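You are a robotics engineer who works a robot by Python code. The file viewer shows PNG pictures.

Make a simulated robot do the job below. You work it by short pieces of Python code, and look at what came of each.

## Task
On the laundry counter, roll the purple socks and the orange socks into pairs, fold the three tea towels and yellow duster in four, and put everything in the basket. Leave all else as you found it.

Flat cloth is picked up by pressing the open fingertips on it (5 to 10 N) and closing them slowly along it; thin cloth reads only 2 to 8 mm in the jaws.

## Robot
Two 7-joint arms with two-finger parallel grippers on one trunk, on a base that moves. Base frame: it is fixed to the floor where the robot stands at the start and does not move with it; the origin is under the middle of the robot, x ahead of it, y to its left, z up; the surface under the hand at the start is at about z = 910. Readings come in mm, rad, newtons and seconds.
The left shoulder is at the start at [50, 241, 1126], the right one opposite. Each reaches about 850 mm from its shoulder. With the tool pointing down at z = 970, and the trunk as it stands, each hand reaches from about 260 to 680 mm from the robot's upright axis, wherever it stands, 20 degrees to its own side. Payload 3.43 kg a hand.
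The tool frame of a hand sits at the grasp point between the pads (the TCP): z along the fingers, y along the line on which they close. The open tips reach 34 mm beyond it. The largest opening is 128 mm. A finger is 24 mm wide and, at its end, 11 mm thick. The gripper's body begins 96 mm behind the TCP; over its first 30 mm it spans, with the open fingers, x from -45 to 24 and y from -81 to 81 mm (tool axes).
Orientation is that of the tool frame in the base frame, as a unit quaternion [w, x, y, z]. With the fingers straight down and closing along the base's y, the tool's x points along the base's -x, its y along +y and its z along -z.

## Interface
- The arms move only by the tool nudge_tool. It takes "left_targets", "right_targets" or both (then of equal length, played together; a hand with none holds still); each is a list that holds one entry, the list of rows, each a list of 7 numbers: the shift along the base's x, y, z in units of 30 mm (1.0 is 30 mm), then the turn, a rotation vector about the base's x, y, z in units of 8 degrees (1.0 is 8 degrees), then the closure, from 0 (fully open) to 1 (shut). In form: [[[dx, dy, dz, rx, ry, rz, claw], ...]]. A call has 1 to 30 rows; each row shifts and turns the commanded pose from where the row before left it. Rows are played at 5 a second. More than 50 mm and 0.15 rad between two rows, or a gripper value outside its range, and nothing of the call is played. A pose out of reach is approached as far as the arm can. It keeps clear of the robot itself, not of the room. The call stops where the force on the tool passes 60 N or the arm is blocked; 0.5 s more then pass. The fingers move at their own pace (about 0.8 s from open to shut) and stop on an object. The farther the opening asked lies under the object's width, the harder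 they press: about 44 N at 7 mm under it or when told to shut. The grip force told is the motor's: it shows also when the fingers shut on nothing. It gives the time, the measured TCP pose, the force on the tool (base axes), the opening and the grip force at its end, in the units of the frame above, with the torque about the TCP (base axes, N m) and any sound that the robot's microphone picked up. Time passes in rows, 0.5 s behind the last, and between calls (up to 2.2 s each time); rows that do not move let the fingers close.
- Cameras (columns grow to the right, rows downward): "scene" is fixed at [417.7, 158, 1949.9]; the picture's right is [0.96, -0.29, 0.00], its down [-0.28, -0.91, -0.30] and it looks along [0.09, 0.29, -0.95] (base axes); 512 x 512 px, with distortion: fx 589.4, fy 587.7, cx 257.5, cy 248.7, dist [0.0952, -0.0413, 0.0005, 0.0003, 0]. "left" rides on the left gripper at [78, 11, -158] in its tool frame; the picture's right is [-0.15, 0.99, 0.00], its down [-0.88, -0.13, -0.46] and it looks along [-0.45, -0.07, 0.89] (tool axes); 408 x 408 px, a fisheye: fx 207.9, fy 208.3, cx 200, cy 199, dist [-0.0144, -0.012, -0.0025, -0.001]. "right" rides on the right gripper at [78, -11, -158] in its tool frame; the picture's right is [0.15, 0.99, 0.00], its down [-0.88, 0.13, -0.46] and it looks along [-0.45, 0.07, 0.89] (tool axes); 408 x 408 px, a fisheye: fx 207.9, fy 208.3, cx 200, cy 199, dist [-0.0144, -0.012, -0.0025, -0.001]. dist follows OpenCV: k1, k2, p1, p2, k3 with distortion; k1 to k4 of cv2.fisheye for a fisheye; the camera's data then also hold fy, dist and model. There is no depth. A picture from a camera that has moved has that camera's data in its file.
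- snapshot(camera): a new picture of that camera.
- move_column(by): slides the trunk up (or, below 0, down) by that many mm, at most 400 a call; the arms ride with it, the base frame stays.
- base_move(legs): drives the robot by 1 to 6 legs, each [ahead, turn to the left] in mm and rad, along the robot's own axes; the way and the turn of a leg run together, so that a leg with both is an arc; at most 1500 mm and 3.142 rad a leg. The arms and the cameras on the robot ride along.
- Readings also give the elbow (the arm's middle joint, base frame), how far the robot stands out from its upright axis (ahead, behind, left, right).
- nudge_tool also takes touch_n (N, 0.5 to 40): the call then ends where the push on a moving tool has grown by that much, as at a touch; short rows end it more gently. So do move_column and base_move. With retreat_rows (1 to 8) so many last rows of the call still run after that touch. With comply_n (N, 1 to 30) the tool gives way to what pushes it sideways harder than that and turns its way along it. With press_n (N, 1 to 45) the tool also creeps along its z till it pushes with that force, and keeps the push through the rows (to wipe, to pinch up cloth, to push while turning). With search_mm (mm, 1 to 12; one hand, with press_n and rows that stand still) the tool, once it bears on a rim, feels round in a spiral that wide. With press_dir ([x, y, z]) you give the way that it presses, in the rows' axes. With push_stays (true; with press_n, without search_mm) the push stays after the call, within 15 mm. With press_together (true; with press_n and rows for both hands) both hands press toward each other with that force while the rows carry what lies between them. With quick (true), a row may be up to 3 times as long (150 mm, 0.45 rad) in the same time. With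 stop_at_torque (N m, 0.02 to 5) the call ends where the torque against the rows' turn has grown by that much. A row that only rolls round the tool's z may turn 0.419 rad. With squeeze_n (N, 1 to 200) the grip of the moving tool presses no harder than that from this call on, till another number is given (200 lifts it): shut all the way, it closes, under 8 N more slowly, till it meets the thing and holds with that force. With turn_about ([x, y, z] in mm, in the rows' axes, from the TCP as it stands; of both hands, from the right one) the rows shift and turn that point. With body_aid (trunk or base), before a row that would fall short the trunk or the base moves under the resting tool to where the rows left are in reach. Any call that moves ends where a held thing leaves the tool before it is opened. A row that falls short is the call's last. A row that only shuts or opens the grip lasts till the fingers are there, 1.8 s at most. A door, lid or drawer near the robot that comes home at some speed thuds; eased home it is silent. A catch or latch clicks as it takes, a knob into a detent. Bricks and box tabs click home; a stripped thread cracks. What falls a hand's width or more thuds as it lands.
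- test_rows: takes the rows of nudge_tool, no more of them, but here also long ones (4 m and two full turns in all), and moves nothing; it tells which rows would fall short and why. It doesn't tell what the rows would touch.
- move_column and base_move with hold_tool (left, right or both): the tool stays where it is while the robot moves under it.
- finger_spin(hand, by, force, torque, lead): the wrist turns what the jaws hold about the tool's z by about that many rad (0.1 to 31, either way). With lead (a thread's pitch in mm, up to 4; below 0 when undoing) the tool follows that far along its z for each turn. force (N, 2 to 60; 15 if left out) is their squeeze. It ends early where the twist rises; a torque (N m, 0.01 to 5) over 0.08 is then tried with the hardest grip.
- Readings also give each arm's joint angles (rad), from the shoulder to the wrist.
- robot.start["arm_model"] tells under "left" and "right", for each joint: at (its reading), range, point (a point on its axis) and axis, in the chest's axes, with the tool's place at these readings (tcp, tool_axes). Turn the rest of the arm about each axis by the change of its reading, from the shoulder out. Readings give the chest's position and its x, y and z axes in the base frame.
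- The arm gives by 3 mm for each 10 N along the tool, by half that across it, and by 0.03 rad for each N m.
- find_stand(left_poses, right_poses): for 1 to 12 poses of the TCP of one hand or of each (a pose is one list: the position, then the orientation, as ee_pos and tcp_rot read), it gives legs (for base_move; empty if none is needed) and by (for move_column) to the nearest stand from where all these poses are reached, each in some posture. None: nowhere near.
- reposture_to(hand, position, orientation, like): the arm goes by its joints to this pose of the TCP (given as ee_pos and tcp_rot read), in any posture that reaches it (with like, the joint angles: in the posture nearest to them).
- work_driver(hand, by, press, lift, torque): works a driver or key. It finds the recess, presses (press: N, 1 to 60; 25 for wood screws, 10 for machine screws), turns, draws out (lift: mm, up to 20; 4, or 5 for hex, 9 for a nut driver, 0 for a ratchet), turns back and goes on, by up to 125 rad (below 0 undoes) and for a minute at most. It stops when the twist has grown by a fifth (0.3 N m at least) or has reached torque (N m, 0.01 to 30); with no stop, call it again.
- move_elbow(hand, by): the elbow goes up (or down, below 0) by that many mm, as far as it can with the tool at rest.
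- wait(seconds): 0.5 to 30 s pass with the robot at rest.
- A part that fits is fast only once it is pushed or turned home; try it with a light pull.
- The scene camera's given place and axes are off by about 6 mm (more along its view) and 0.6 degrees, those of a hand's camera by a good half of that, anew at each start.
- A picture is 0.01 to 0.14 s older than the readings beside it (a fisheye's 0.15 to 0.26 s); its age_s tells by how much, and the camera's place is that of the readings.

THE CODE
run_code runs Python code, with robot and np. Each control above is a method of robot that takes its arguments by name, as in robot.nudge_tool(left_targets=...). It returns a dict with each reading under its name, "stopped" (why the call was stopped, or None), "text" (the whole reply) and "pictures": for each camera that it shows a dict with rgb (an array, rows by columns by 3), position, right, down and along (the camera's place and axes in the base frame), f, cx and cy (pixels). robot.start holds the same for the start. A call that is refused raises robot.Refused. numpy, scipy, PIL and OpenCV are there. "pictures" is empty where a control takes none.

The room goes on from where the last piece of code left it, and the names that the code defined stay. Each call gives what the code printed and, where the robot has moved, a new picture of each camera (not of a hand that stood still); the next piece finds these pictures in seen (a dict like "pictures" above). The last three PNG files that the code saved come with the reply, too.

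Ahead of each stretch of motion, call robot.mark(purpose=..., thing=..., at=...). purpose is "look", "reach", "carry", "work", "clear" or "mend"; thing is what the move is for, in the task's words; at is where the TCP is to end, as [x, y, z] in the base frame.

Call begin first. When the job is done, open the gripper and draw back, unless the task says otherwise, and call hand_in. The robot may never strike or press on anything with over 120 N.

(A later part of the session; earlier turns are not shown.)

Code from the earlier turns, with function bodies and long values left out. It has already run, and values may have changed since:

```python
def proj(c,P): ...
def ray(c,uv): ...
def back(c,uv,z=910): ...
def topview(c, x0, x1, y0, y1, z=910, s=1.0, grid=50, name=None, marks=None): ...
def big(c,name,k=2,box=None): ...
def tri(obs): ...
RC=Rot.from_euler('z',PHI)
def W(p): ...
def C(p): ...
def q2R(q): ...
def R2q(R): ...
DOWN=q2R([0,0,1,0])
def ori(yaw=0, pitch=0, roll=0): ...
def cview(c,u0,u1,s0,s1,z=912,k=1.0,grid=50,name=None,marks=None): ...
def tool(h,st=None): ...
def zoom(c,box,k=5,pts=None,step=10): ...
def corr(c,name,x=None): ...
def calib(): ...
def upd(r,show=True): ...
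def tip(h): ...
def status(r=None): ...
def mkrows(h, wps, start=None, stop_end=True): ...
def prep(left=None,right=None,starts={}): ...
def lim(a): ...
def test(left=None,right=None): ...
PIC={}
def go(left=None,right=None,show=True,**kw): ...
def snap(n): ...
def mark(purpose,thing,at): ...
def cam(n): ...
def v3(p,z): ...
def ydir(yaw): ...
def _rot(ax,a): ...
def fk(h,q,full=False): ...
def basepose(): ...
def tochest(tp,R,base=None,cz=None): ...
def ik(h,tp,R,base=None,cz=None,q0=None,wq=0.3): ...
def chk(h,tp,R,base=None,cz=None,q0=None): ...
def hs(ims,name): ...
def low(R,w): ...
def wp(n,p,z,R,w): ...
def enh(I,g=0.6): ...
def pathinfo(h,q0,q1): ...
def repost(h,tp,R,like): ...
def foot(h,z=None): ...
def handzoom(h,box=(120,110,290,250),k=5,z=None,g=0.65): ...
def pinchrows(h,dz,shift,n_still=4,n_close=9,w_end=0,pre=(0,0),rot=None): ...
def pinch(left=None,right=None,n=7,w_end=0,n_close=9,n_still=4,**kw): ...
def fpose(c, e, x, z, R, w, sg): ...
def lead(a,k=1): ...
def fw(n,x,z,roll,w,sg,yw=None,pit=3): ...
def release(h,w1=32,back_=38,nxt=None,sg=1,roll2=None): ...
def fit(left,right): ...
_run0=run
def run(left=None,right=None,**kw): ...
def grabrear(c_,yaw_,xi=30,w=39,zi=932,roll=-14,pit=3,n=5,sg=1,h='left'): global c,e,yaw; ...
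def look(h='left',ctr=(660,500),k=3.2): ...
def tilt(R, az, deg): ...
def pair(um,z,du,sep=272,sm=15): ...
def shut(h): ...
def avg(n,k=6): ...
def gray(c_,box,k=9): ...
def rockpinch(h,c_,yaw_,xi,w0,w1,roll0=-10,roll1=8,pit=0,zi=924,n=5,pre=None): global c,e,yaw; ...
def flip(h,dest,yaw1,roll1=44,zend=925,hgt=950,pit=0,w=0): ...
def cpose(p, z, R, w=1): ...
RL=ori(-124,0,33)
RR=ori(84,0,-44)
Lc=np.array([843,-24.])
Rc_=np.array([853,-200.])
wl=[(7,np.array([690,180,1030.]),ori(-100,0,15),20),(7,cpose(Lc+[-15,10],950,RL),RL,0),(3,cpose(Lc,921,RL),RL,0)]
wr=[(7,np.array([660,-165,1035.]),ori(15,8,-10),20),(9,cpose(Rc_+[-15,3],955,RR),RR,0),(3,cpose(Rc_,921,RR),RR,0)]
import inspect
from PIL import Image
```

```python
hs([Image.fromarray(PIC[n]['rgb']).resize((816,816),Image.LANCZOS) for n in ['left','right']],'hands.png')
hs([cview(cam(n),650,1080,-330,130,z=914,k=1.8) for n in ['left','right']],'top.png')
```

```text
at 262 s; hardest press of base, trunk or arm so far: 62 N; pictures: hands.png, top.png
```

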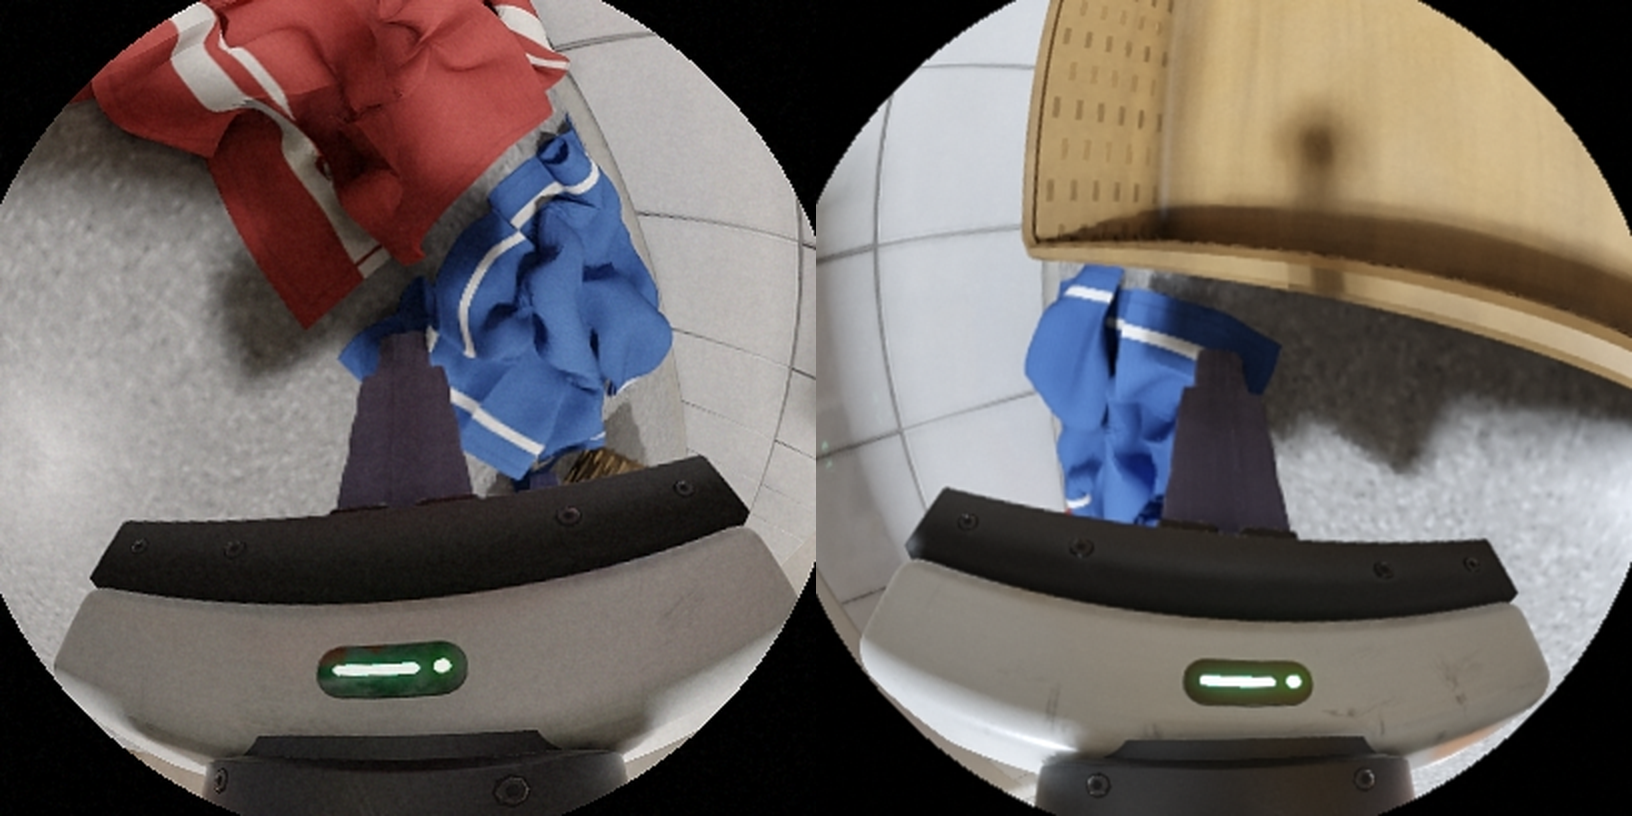

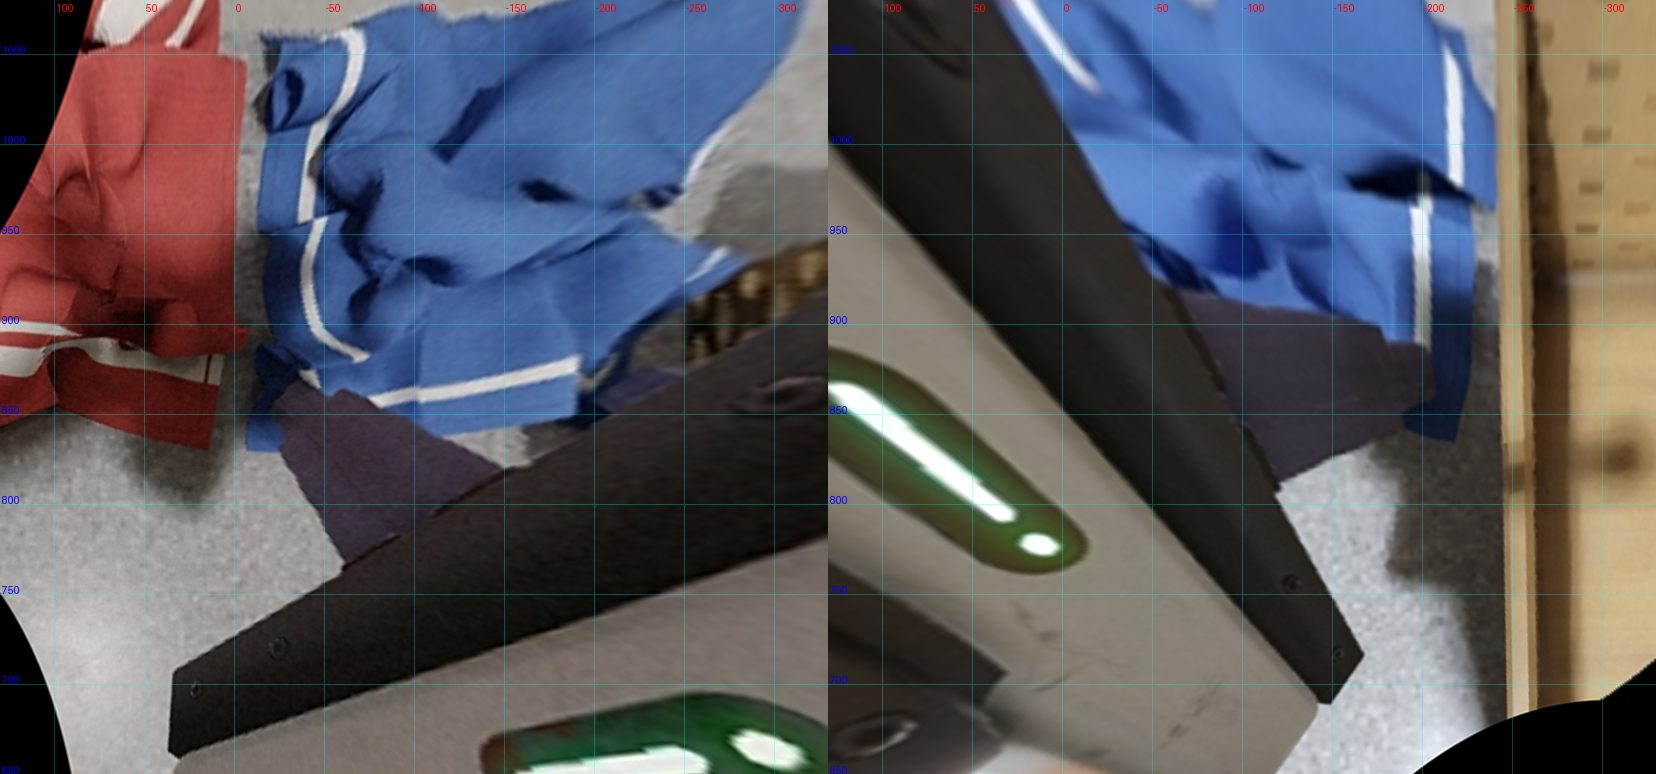

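```python
def dragwp(p0,p1,yaw0,roll0,pit0,yaw1,roll1,pit1,z=912.5,n=16,k=8,w=0):
    out=[(2,cpose(p0,z,ori(yaw0,pit0,roll0)),ori(yaw0,pit0,roll0),w),(5,cpose(p0,z,ori(yaw0,pit0,roll0)),ori(yaw0,pit0,roll0),w)]
    for i in range(1,n+1):
        f=i/n; f=0.5*f+0.5*(3*f*f-2*f**3)
        R_=ori(yaw0+(yaw1-yaw0)*f,pit0+(pit1-pit0)*f,roll0+(roll1-roll0)*f)
        out.append((1,cpose(np.array(p0)+(np.array(p1)-np.array(p0))*f,z,R_),R_,w))
    return out
Lw=dragwp(Lc,(632,-10),-124,33,0,-124,10,0)
Rw=dragwp(Rc_,(636,-203),84,-44,0,84,-10,0)
print(Lc,Rc_,Lw[0][1],Lw[-1][1],Rw[0][1],Rw[-1][1])
test(Lw,Rw)
chk('left',Lw[-1][1],Lw[-1][2]);chk('right',Rw[-1][1],Rw[-1][2])
```

```text
[843. -24.] [ 853. -200.] [849.60524941 -28.45529698 917.67407083] [639.75620498 -15.23162631 914.14965769] [ 859.79629223 -200.7143191   919.09925452] [ 645.30442229 -203.97793419  914.14965769]
{'left_targets': (23, 15.5, 0.031), 'right_targets': (23, 15.3, 0.046)}
every row is in reach
left [640. -15. 914.] base None q [ 1.71  0.13 -1.6   1.31  1.56 -1.49 -0.62] err 0.0
right [ 645. -204.  914.] base None q [ 1.83  0.53 -1.84  1.26  1.75 -1.35 -1.12] err 0.0
at 262 s; hardest press of base, trunk or arm so far: 62 N; pictures: scene
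```

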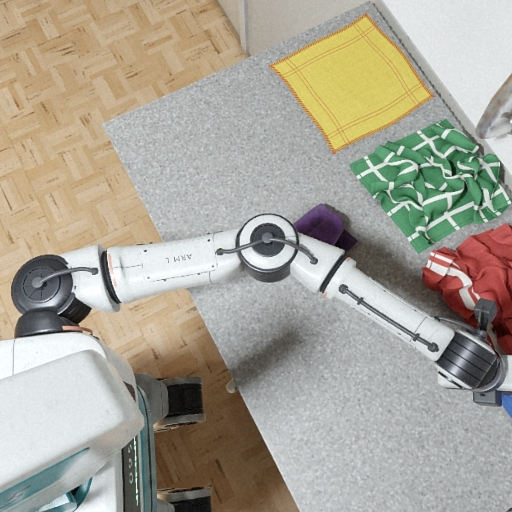

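```python
mark('work','blue tea towel',(640,-15,914))
r=run(Lw[:8],Rw[:8],press_n=6,press_dir=[0,0,-1])
for n in ['left','right']: snap(n)
hs([Image.fromarray(PIC[n]['rgb']).resize((816,816),Image.LANCZOS) for n in ['left','right']],'hands.png')
```

```text
| left joints allow a turn about the tool's z of: [2.094, -4.363]
  | right joints allow a turn about the tool's z of: [4.014, -1.745]
  | hardest press of base, trunk or arm so far: 62 N
  | stops so far: 3
left tip [777.6 -22.8 916.1] yaw/roll/pitch [-123.7   25.9    0.2] w 0.0 F [1.3 1.4 7.8] g 34.0 q [ 1.64  0.19 -1.58  1.11  1.33 -1.25 -0.83]
right tip [ 786.9 -201.7  916.9] yaw/roll/pitch [ 83.9 -32.7   0.1] w 0.0 F [ 2.3 -0.1  6.1] g 33.8 q [ 1.69  0.37 -1.77  1.01  1.52 -0.97 -1.12]
t 265.0 base [144. 191.] -20.7 chest z 1128.8
at 265 s; hardest press of base, trunk or arm so far: 62 N; pictures: scene, right, left, hands.png
```

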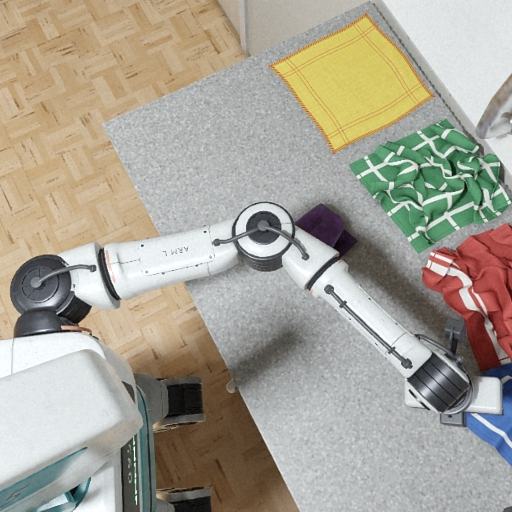

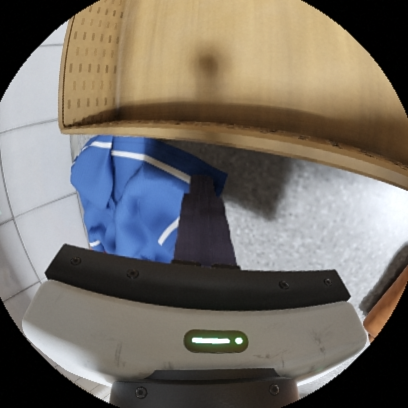

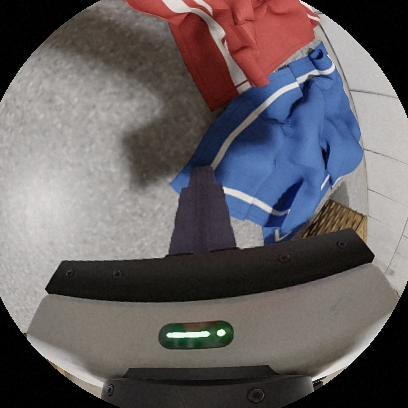

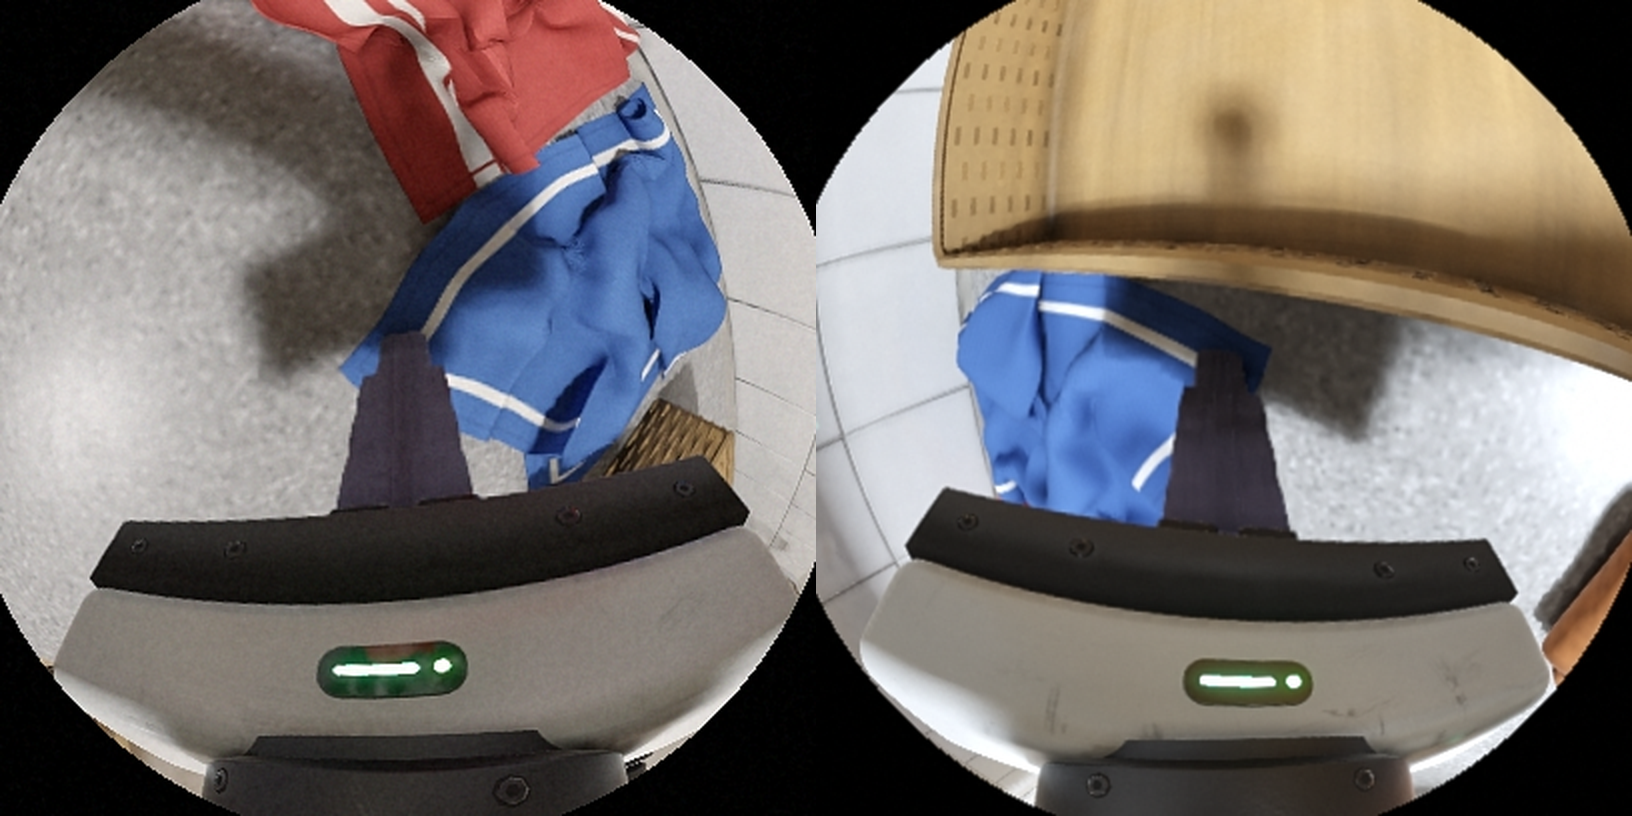

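```python
status()
def contact(h):
    R_=tool(h)[1]; t_=tip(h); c_=cpose((0,0),0,R_); return t_[:2]-c_[:2], t_[2]-c_[2]
def dragmore(h,p1,R1e,n=10):
    p0,z=contact(h); E=(RC.inv()*tool(h)[1]*DOWN.inv()).as_euler('ZXY',degrees=True); e0=np.array([E[0],-E[2],E[1]]); e1=np.array(R1e,float)
    out=[]
    for i in range(1,n+1):
        f=i/n; f=0.5*f+0.5*(3*f*f-2*f**3); R_=ori(*(e0+(e1-e0)*f))
        out.append((1,cpose(p0+(np.array(p1)-p0)*f,z,R_),R_,0))
    return out
print(contact('left'),contact('right'))
r=run(dragmore('left',(630,0),(-124,0,10)),dragmore('right',(634,-203),(84,0,-10)),press_n=6,press_dir=[0,0,-1])
for n in ['left','right','scene']: snap(n)
hs([cview(cam(n),560,1000,-300,130,z=913,k=1.4) for n in ['left','right','scene']],'top.png')
```

```text
left tip [777.6 -22.8 916.1] yaw/roll/pitch [-123.7   25.9    0.2] w 0.0 F [1.3 1.4 7.8] g 34.0 q [ 1.64  0.19 -1.58  1.11  1.33 -1.25 -0.83]
right tip [ 786.9 -201.7  916.9] yaw/roll/pitch [ 83.9 -32.7   0.1] w 0.0 F [ 2.3 -0.1  6.1] g 33.8 q [ 1.69  0.37 -1.77  1.01  1.52 -0.97 -1.12]
t 265.0 base [144. 191.] -20.7 chest z 1128.8
(array([770.49574438, -18.10913122]), np.float64(911.9313531725547)) (array([ 778.92356985, -200.88113324]), np.float64(911.7438090630482))
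  | left joints allow a turn about the tool's z of: [2.269, -3.665]
  | right joints allow a turn about the tool's z of: [4.363, -1.745]
  | hardest press of base, trunk or arm so far: 62 N
  | stops so far: 3
left tip [637.6  -5.7 913.4] yaw/roll/pitch [-1.241e+02  1.000e+01  1.000e-01] w 0.0 F [2.5 0.7 7.1] g 34.3 q [ 1.65  0.17 -1.52  1.36  1.49 -1.55 -0.61]
right tip [ 643.3 -204.1  913.2] yaw/roll/pitch [84.1 -9.9 -0.1] w 0.0 F [ 1.6 -0.5  5.6] g 34.4 q [ 1.76  0.54 -1.74  1.26  1.67 -1.4  -1.11]
t 267.5 base [144. 191.] -20.7 chest z 1128.7
at 267 s; hardest press of base, trunk or arm so far: 62 N; pictures: scene, right, left, top.png
```

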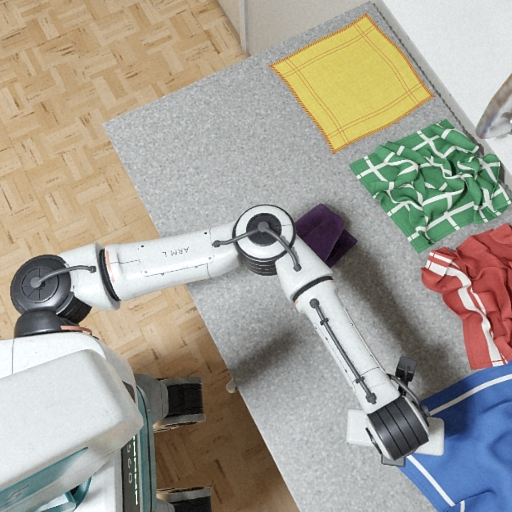

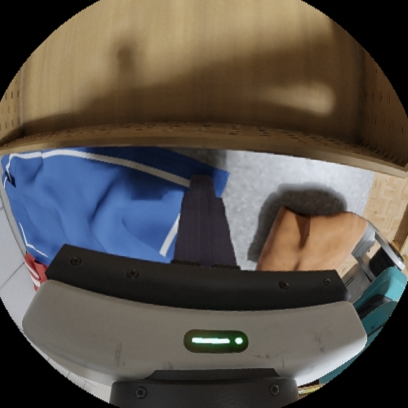

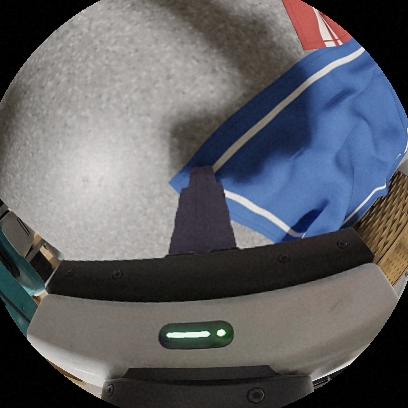

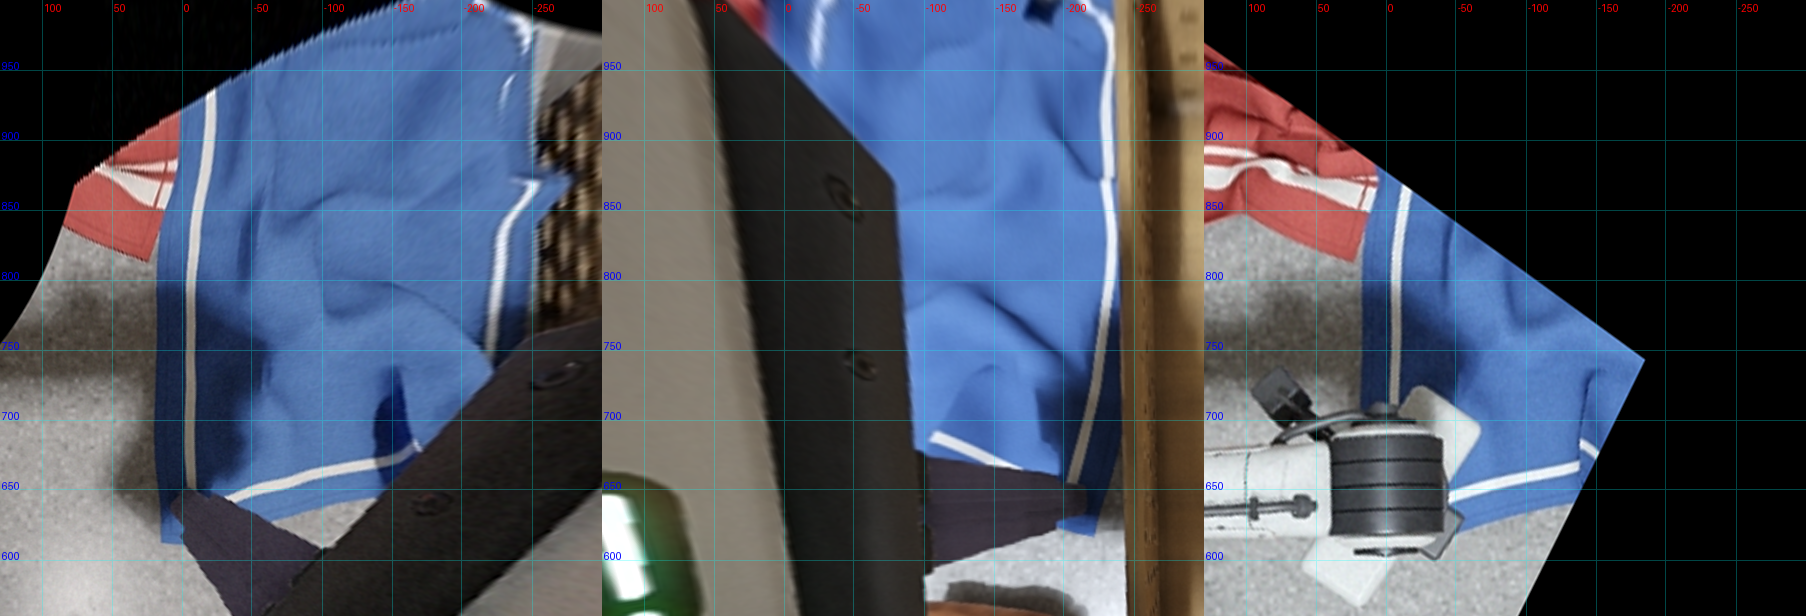

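```python
avg('right',4);avg('left',4)
hs([enh(zoom(cam('right'),(0,120,140,290),6),0.8), cview(cam('right'),560,1100,-300,100,z=913,k=1.8)],'a.png')
hs([enh(cview(cam('left'),580,720,-90,50,z=912,k=5,grid=10),0.7),enh(cview(cam('right'),580,720,-270,-130,z=912,k=5,grid=10),0.7)],'b.png')
```

```text
at 267 s; hardest press of base, trunk or arm so far: 62 N; pictures: a.png, b.png
```

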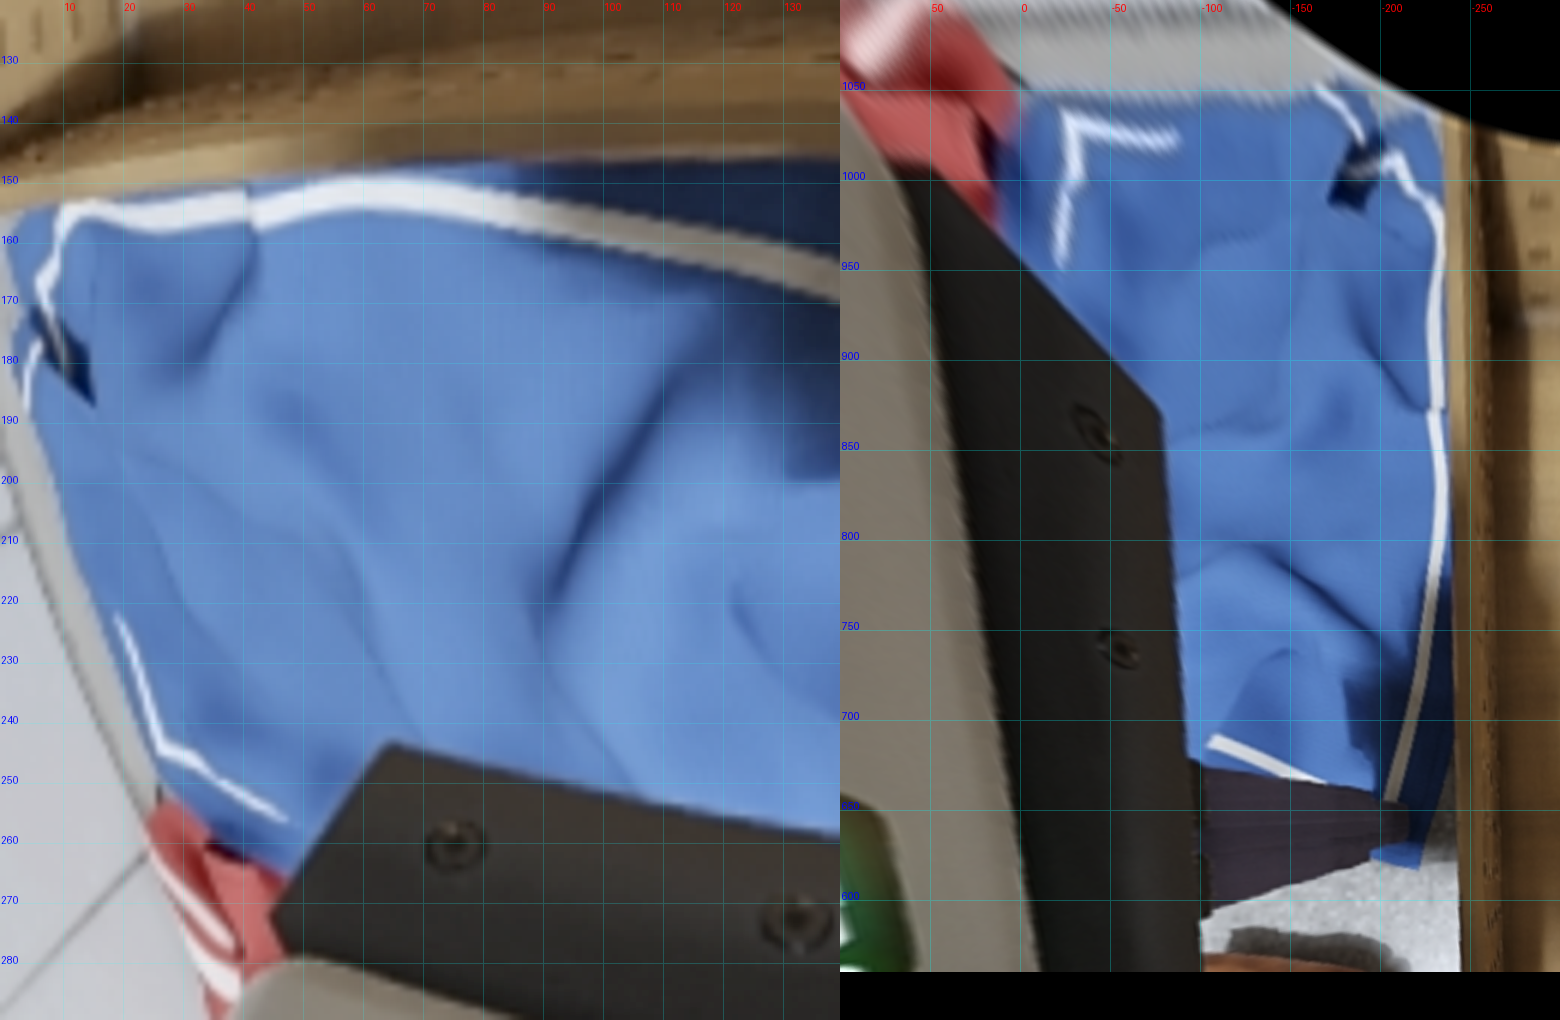

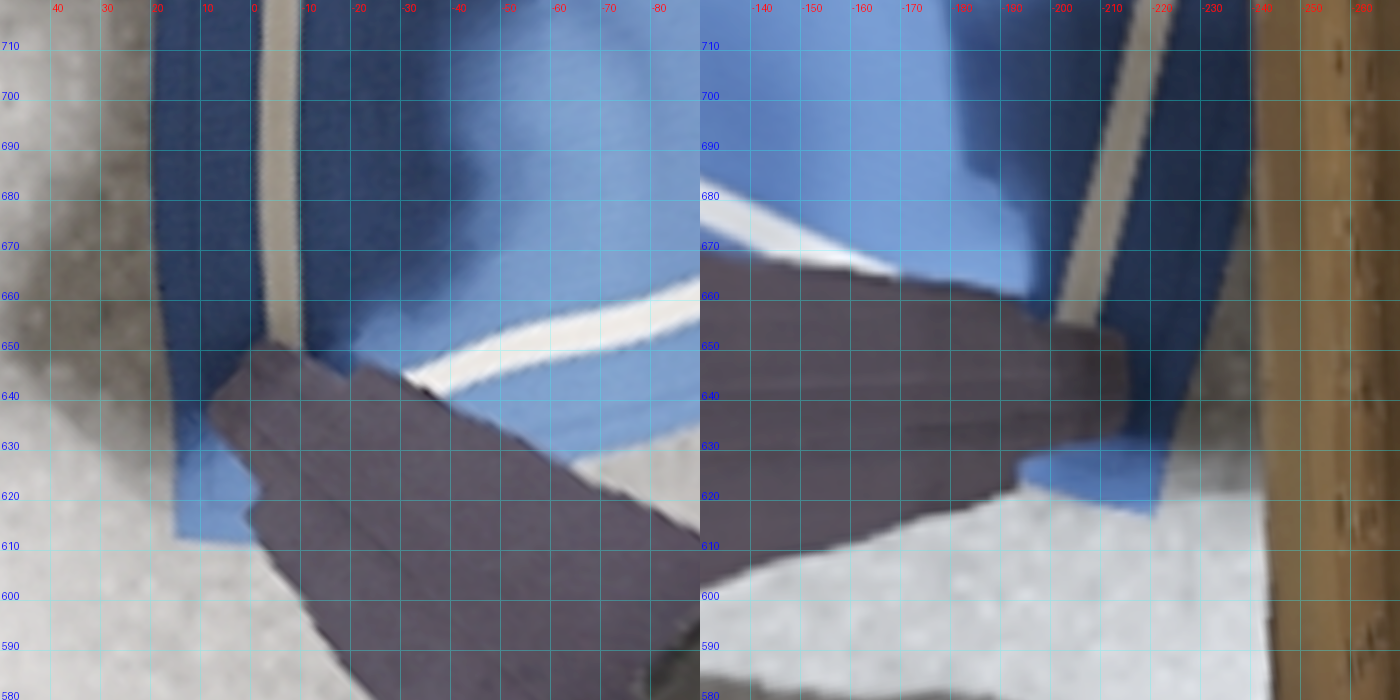

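```python
def az(a): return np.array([np.cos(np.radians(a)),np.sin(np.radians(a))])
KL=np.array([612,15.]);KR=np.array([617,-221.])
RLp=ori(-128);RRp=ori(122)
cL=KL+37*az(-38);cR=KR+37*az(32)
chk('left',v3(cL,912),RLp);chk('right',v3(cR,912),RRp)
for cz in (1128,1250):
  print(cz)
  for (u,z,t_) in [(520,1330,0),(520,1330,40),(720,1130,20),(620,1080,10),(520,913,0)]:
    chk('left',(u,160,z),tilt(ori(-135),0,t_),cz=cz);chk('right',(u,-40,z),tilt(ori(135),0,t_),cz=cz)
```

```text
left [641.  -8. 912.] base None q [ 1.66  0.04 -1.53  1.05  1.63 -1.65 -0.86] err 0.0
right [ 648. -201.  912.] base None q [ 1.73  0.35 -1.71  0.91  1.74 -1.59 -1.94] err 0.0
1128
left [ 520  160 1330] base None q [ 2.9   0.11 -2.34  0.99  2.84 -1.99 -1.35] err 27.0
right [ 520  -40 1330] base None q [ 2.75 -0.02 -2.42  0.73  2.84 -1.99 -2.18] err 41.3
left [ 520  160 1330] base None q [ 2.79  0.3  -1.57  1.47  2.01 -1.99 -0.87] err 0.0
right [ 520  -40 1330] base None q [ 2.46  0.5  -1.29  1.5   1.86 -1.76 -1.55] err 0.0
left [ 720  160 1130] base None q [ 2.02  0.47 -1.41  1.38  1.57 -1.9  -1.11] err 0.0
right [ 720  -40 1130] base None q [ 2.06  0.03 -1.57  0.76  1.76 -1.61 -1.95] err 0.0
left [ 620  160 1080] base None q [ 1.94  0.53 -1.34  1.67  1.76 -1.94 -0.81] err 0.0
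right [ 620  -40 1080] base None q [ 2.02  0.27 -1.54  1.26  1.83 -1.7  -1.69] err 0.0
left [520 160 913] base None q [ 1.66  0.6  -1.48  2.07  1.71 -1.66 -0.51] err 0.0
right [520 -40 913] base None q [ 1.8   0.47 -1.68  1.77  1.77 -1.53 -1.44] err 0.0
1250
left [ 520  160 1330] base None q [ 2.4   0.41 -1.56  1.42  2.32 -1.99 -0.81] err 0.0
right [ 520  -40 1330] base None q [ 2.37  0.24 -1.67  1.09  2.25 -1.99 -1.76] err 0.0
left [ 520  160 1330] base None q [ 2.47  0.38 -1.37  1.93  1.89 -1.99 -0.46] err 0.0
right [ 520  -40 1330] base None q [ 2.28  0.67 -1.33  1.95  1.77 -1.58 -1.33] err 0.0
left [ 720  160 1130] base None q [ 1.84  0.58 -1.51  1.64  1.46 -1.71 -0.96] err 0.0
right [ 720  -40 1130] base None q [ 1.88  0.17 -1.64  1.11  1.66 -1.4  -1.77] err 0.0
left [ 620  160 1080] base None q [ 1.75  0.61 -1.48  1.88  1.6  -1.72 -0.73] err 0.0
right [ 620  -40 1080] base None q [ 1.85  0.34 -1.65  1.48  1.71 -1.48 -1.58] err 0.0
left [520 160 913] base None q [ 1.46  0.6  -1.68  2.06  1.41 -1.46 -0.51] err 0.0
right [520 -40 913] base None q [ 1.62  0.45 -1.84  1.76  1.56 -1.32 -1.41] err 0.0
at 267 s; hardest press of base, trunk or arm so far: 62 N; pictures: none, as the robot has not moved
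```

```python
mark('reach','blue tea towel',v3(cL,912))
tl,tr=tip('left'),tip('right')
r=run([(2,tl+[0,0,12],None,0),(5,v3(cL,924),RLp,40)],[(2,tr+[0,0,12],None,0),(5,v3(cR,924),RRp,40)])
for n in ['left','right']: snap(n)
hs([handzoom('left',(120,110,290,250),5,z=912),handzoom('right',(120,110,290,250),5,z=912)],'a.png')
```

```text
| left joints allow a turn about the tool's z of: [2.094, -3.84]
  | right joints allow a turn about the tool's z of: [5.061, -1.047]
  | hardest press of base, trunk or arm so far: 62 N
  | stops so far: 3
left tip [640.5  -7.3 920. ] yaw/roll/pitch [-128.2   -0.4    0.2] w 40.0 F [-0.5  2.4 -1.5] g 0.1 q [ 1.66  0.04 -1.49  1.03  1.61 -1.69 -0.87]
right tip [ 646.5 -201.8  919.3] yaw/roll/pitch [122.1   0.3   0.2] w 39.5 F [-0.6  0.5  0.5] g 0.0 q [ 1.74  0.35 -1.72  0.91  1.75 -1.61 -1.94]
t 269.7 base [144. 191.] -20.7 chest z 1128.1
at 270 s; hardest press of base, trunk or arm so far: 62 N; pictures: scene, right, left, a.png
```

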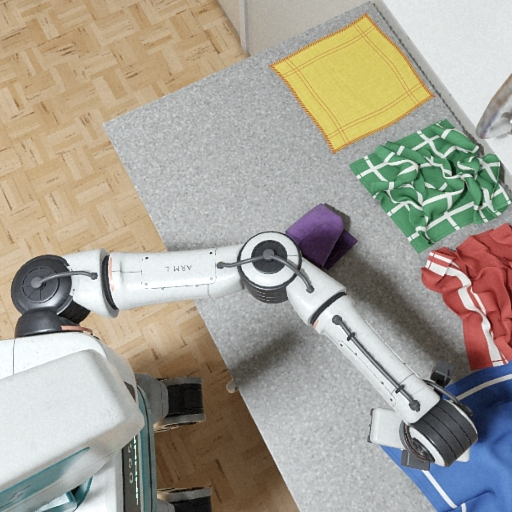

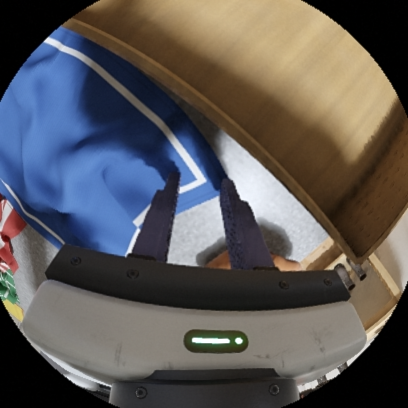

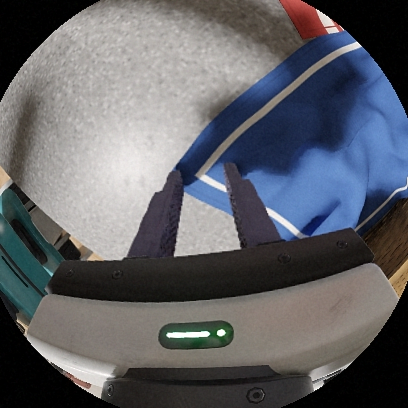

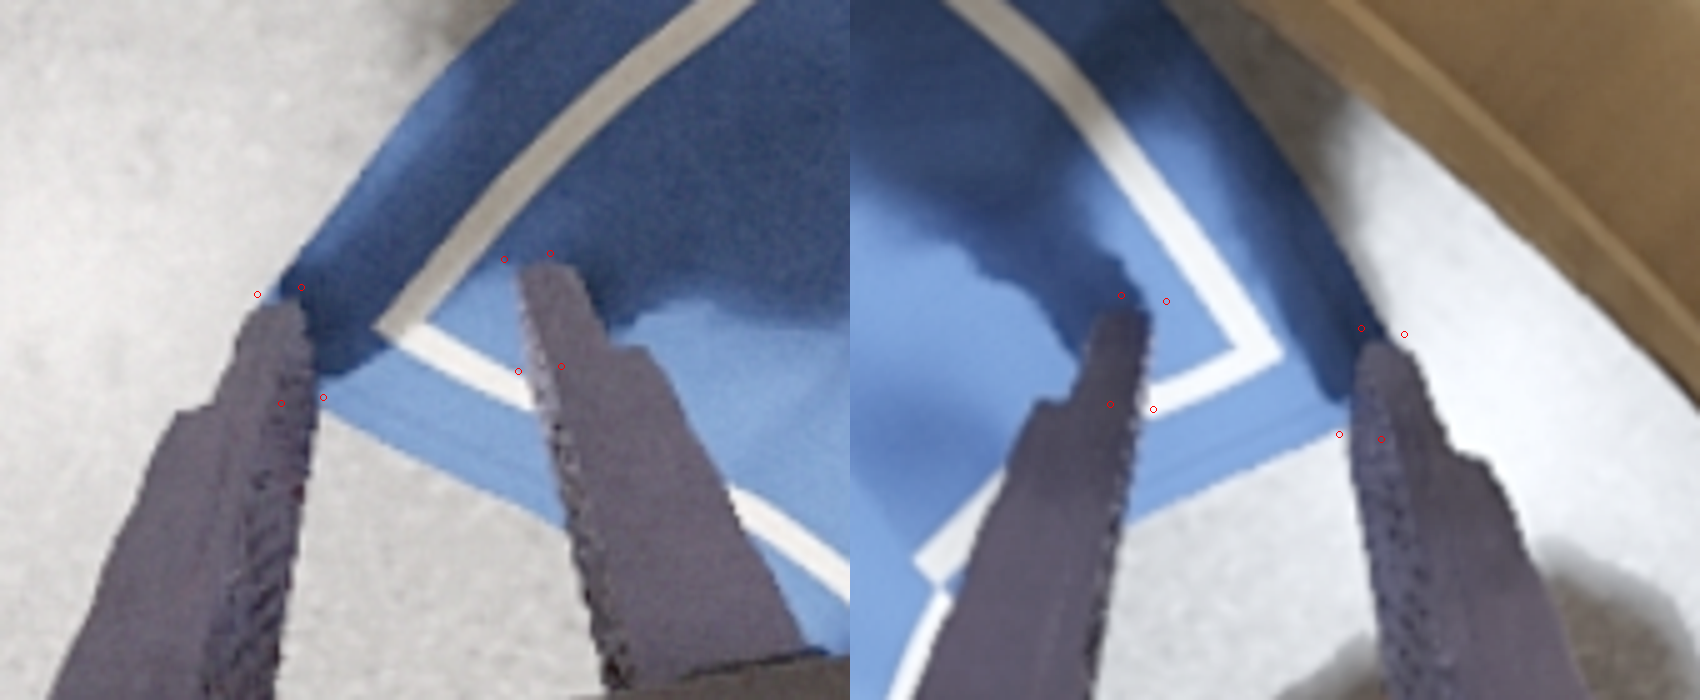

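```python
mark('reach','blue tea towel',v3(cL+24*az(-38),912))
r=pinch(left=(-7,19*az(-38),4*az(-38)),right=(-6.5,19*az(32),5*az(32)),n=7,n_still=3,n_close=8)
for n in ['left','right']: snap(n)
hs([handzoom('left',(120,110,290,250),5),handzoom('right',(120,110,290,250),5)],'a.png')
```

```text
| left joints allow a turn about the tool's z of: [1.92, -4.014]
  | right joints allow a turn about the tool's z of: [5.061, -0.873]
  | hardest press of base, trunk or arm so far: 62 N
  | stops so far: 3
left tip [656.9 -21.7 911.7] yaw/roll/pitch [-1.283e+02 -5.000e-01  1.000e-01] w 0.0 F [-1.9  1.2  7.3] g 33.9 q [ 1.64 -0.05 -1.49  0.85  1.58 -1.68 -0.97]
right tip [ 666.1 -189.3  911.6] yaw/roll/pitch [121.9   0.4  -0. ] w 2.6 F [-1.6 -1.   6.4] g 8.2 q [ 1.71  0.24 -1.7   0.76  1.74 -1.61 -1.98]
t 272.8 base [144. 191.] -20.7 chest z 1128.1
at 273 s; hardest press of base, trunk or arm so far: 62 N; pictures: scene, right, left, a.png
```

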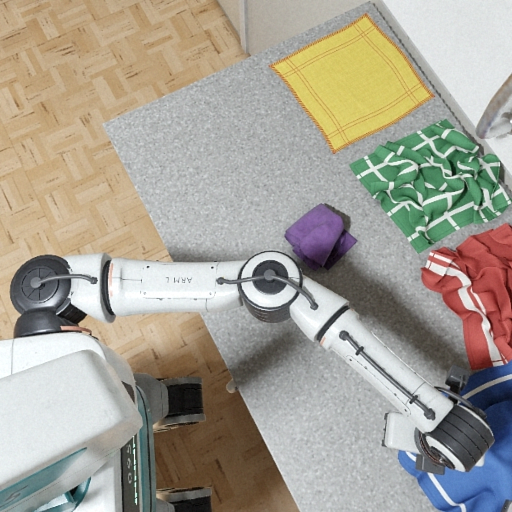

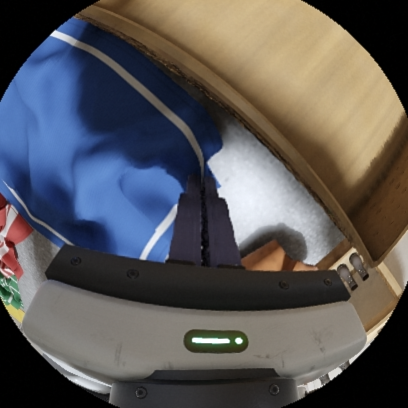

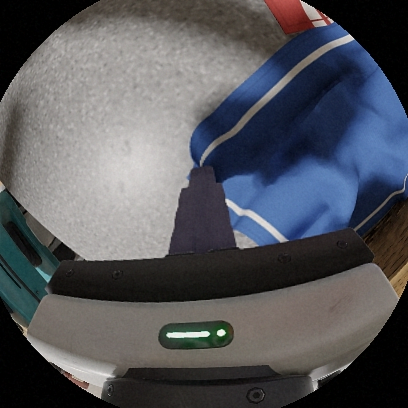

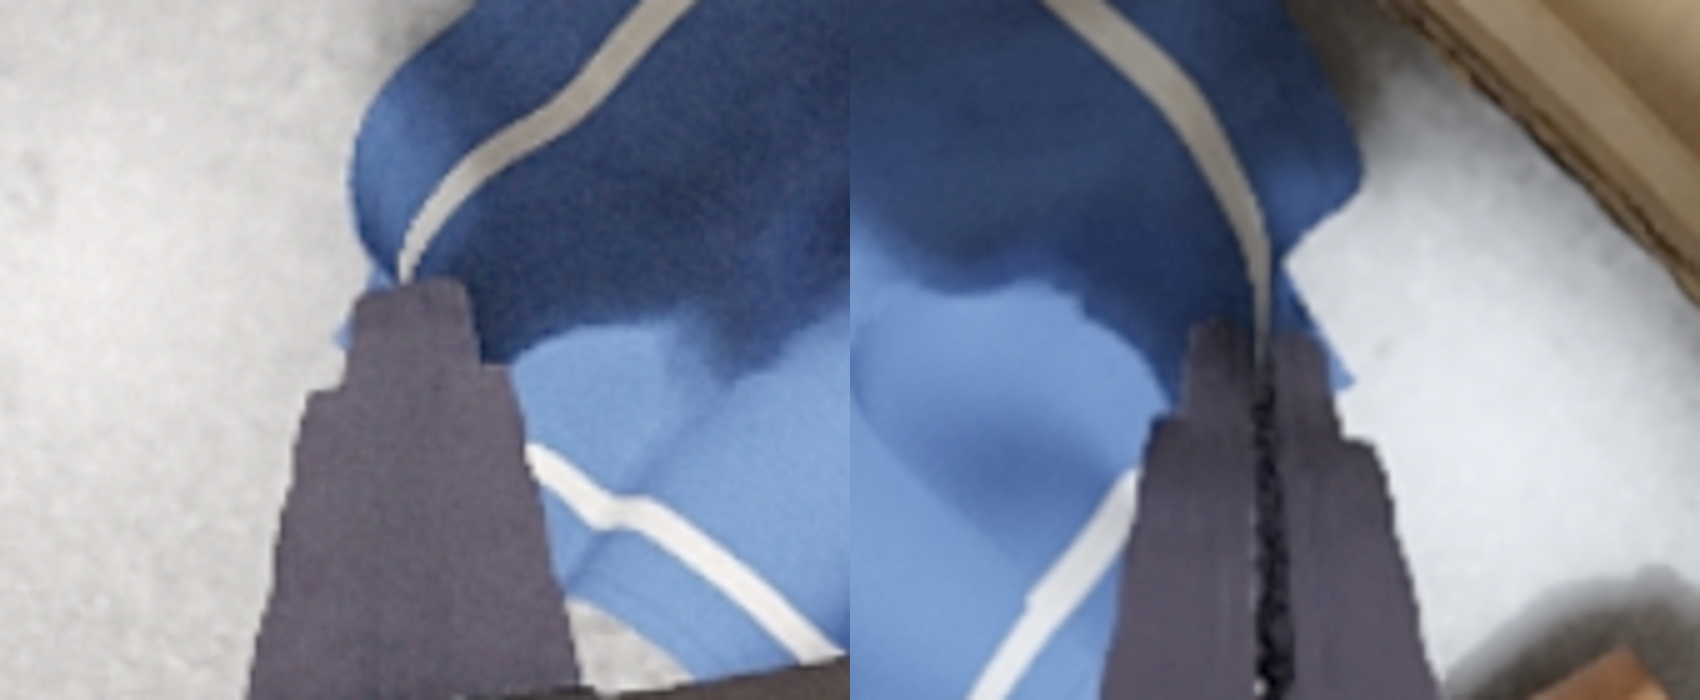

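```python
for (u,z,y_,p_,t_) in [(640,1150,115,20,0),(600,1320,95,40,10),(470,1320,95,40,0),(470,1320,95,40,10),(705,1085,95,40,10),(620,1020,115,20,5),(535,913,135,0,0)]:
    chk('left',(u,175,z),tilt(ori(-y_,p_),0,t_));chk('right',(u,-20,z),tilt(ori(y_,p_),0,t_))
```

```text
left [ 640  175 1150] base None q [ 1.91  0.63 -1.17  1.31  2.   -1.96 -0.71] err 0.0
right [ 640  -20 1150] base None q [ 2.14 -0.14 -2.31  0.28  2.84 -1.99 -1.86] err 24.0
left [ 600  175 1320] base None q [ 2.15  0.7  -0.99  1.34  2.05 -1.85 -0.31] err 0.0
right [ 600  -20 1320] base None q [ 2.3   0.09 -1.89  0.3   2.84 -1.99 -1.41] err 21.1
left [ 470  175 1320] base None q [ 2.24  0.76 -0.98  1.6   2.34 -1.77  0.1 ] err 0.0
right [ 470  -20 1320] base None q [ 2.35  0.43 -1.58  0.89  2.75 -1.99 -1.  ] err 0.0
left [ 470  175 1320] base None q [ 2.27  0.75 -0.95  1.68  2.24 -1.77  0.06] err 0.0
right [ 470  -20 1320] base None q [ 2.28  0.54 -1.35  1.08  2.57 -1.88 -0.98] err 0.0
left [ 705  175 1085] base None q [ 1.62  0.99 -1.11  1.66  1.9  -1.41 -0.62] err 0.0
right [ 705  -20 1085] base None q [ 1.84 -0.05 -1.48  0.13  2.26 -1.8  -1.7 ] err 4.5
left [ 620  175 1020] base None q [ 1.68  0.84 -1.24  1.79  1.87 -1.66 -0.63] err 0.0
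right [ 620  -20 1020] base None q [ 1.83  0.24 -1.53  1.01  2.05 -1.71 -1.53] err 0.0
left [535 175 913] base None q [ 1.63  0.66 -1.44  2.07  1.69 -1.69 -0.57] err 0.0
right [535 -20 913] base None q [ 1.79  0.39 -1.66  1.69  1.77 -1.54 -1.43] err 0.0
at 273 s; hardest press of base, trunk or arm so far: 62 N; pictures: none, as the robot has not moved
```

```python
for cz in (1260,1320):
  for hd in (-20.7,-10):
    print('cz',cz,'hd',hd)
    for (u,z,y_,p_,t_) in [(600,1320,100,35,10),(470,1320,100,35,5),(705,1085,100,30,15),(620,1020,120,15,8),(535,913,135,0,0)]:
        ql,el=ik('left',(u,160,z),tilt(ori(-y_,p_),0,t_),(144,191,hd),cz);qr,er=ik('right',(u,-33,z),tilt(ori(y_,p_),0,t_),(144,191,hd),cz)
        print(u,z,ql.round(2),round(el),qr.round(2),round(er))
```

```text
cz 1260 hd -20.7
600 1320 [ 1.9   0.84 -1.03  1.71  2.01 -1.68 -0.33] 0 [ 2.01  0.32 -1.38  0.83  2.28 -1.84 -1.35] 0
470 1320 [ 2.02  0.88 -1.    2.02  2.22 -1.59  0.04] 0 [ 2.12  0.69 -1.45  1.44  2.51 -1.74 -1.07] 0
705 1085 [ 1.48  0.96 -1.28  1.81  1.62 -1.26 -0.62] 0 [ 1.63  0.24 -1.48  0.82  2.01 -1.43 -1.6 ] 0
620 1020 [ 1.5   0.8  -1.41  1.9   1.58 -1.47 -0.65] 0 [ 1.65  0.34 -1.63  1.27  1.84 -1.44 -1.56] 0
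535 913 [ 1.4   0.61 -1.63  2.01  1.37 -1.49 -0.58] 0 [ 1.55  0.41 -1.78  1.68  1.52 -1.35 -1.44] 0
cz 1260 hd -10
600 1320 [ 1.87  0.58 -1.03  1.55  1.97 -1.66 -0.44] 0 [ 2.06  0.65 -1.44  1.13  2.31 -1.78 -1.2 ] 0
470 1320 [ 1.95  0.66 -1.    1.9   2.17 -1.57 -0.08] 0 [ 2.19  0.95 -1.47  1.61  2.51 -1.75 -0.95] 0
705 1085 [ 1.47  0.65 -1.25  1.6   1.6  -1.3  -0.71] 0 [ 1.65  0.61 -1.52  1.17  2.02 -1.35 -1.45] 0
620 1020 [ 1.5   0.52 -1.41  1.7   1.57 -1.48 -0.76] 0 [ 1.68  0.65 -1.66  1.52  1.83 -1.41 -1.43] 0
535 913 [ 1.41  0.36 -1.64  1.83  1.39 -1.49 -0.7 ] 0 [ 1.55  0.68 -1.8   1.88  1.48 -1.35 -1.31] 0
cz 1320 hd -20.7
600 1320 [ 1.78  0.93 -1.07  1.88  1.97 -1.55 -0.34] 0 [ 1.92  0.43 -1.42  1.05  2.27 -1.7  -1.33] 0
470 1320 [ 1.9   0.97 -1.03  2.2   2.15 -1.47  0.03] 0 [ 2.02  0.77 -1.48  1.6   2.45 -1.62 -1.1 ] 0
705 1085 [ 1.39  0.98 -1.34  1.82  1.55 -1.13 -0.63] 0 [ 1.54  0.25 -1.5   0.84  1.98 -1.34 -1.64] 0
620 1020 [ 1.4   0.81 -1.48  1.9   1.47 -1.35 -0.67] 0 [ 1.55  0.34 -1.67  1.26  1.78 -1.35 -1.58] 0
535 913 [ 1.29  0.58 -1.71  1.94  1.24 -1.39 -0.59] 0 [ 1.43  0.38 -1.83  1.61  1.43 -1.27 -1.45] 0
cz 1320 hd -10
600 1320 [ 1.74  0.66 -1.06  1.71  1.92 -1.55 -0.43] 0 [ 1.97  0.75 -1.47  1.32  2.29 -1.65 -1.21] 0
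470 1320 [ 1.82  0.73 -1.02  2.07  2.08 -1.47 -0.07] 0 [ 2.09  1.04 -1.49  1.78  2.44 -1.63 -0.99] 0
705 1085 [ 1.38  0.66 -1.31  1.62  1.53 -1.19 -0.73] 0 [ 1.55  0.62 -1.55  1.19  1.99 -1.25 -1.49] 0
620 1020 [ 1.41  0.52 -1.48  1.7   1.48 -1.38 -0.78] 0 [ 1.58  0.65 -1.7   1.52  1.76 -1.3  -1.45] 0
535 913 [ 1.31  0.35 -1.72  1.76  1.29 -1.39 -0.72] 0 [ 1.43  0.65 -1.84  1.81  1.37 -1.26 -1.32] 0
at 273 s; hardest press of base, trunk or arm so far: 62 N; pictures: none, as the robot has not moved
```

```python
mark('work','blue tea towel',(600,160,1320))
upd(robot.move_column(by=130))
for n in ['left','right','scene']: snap(n)
hs([Image.fromarray(PIC[n]['rgb']).resize((816,816),Image.LANCZOS) for n in ['left','right']],'hands.png')
```

```text
| right hand out of reach, approached as far as the arm can: row 1
  | hardest press of base, trunk or arm so far: 62 N
  | stops so far: 3
left tip [ 658.2  -21.8 1007.1] yaw/roll/pitch [-128.2   -0.6    0.2] w 0.0 F [-0.4  0.8 -0.5] g 34.1 q [ 1.64 -0.05 -1.5   0.86  1.58 -1.67 -0.97]
right tip [ 667.1 -189.6 1006.9] yaw/roll/pitch [122.    0.5   0.2] w 2.6 F [0.9 0.8 0.1] g 9.0 q [ 1.71  0.24 -1.71  0.76  1.74 -1.6  -1.98]
t 274.8 base [144. 191.] -20.7 chest z 1228.6
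at 275 s; hardest press of base, trunk or arm so far: 62 N; pictures: scene, right, left, hands.png
```

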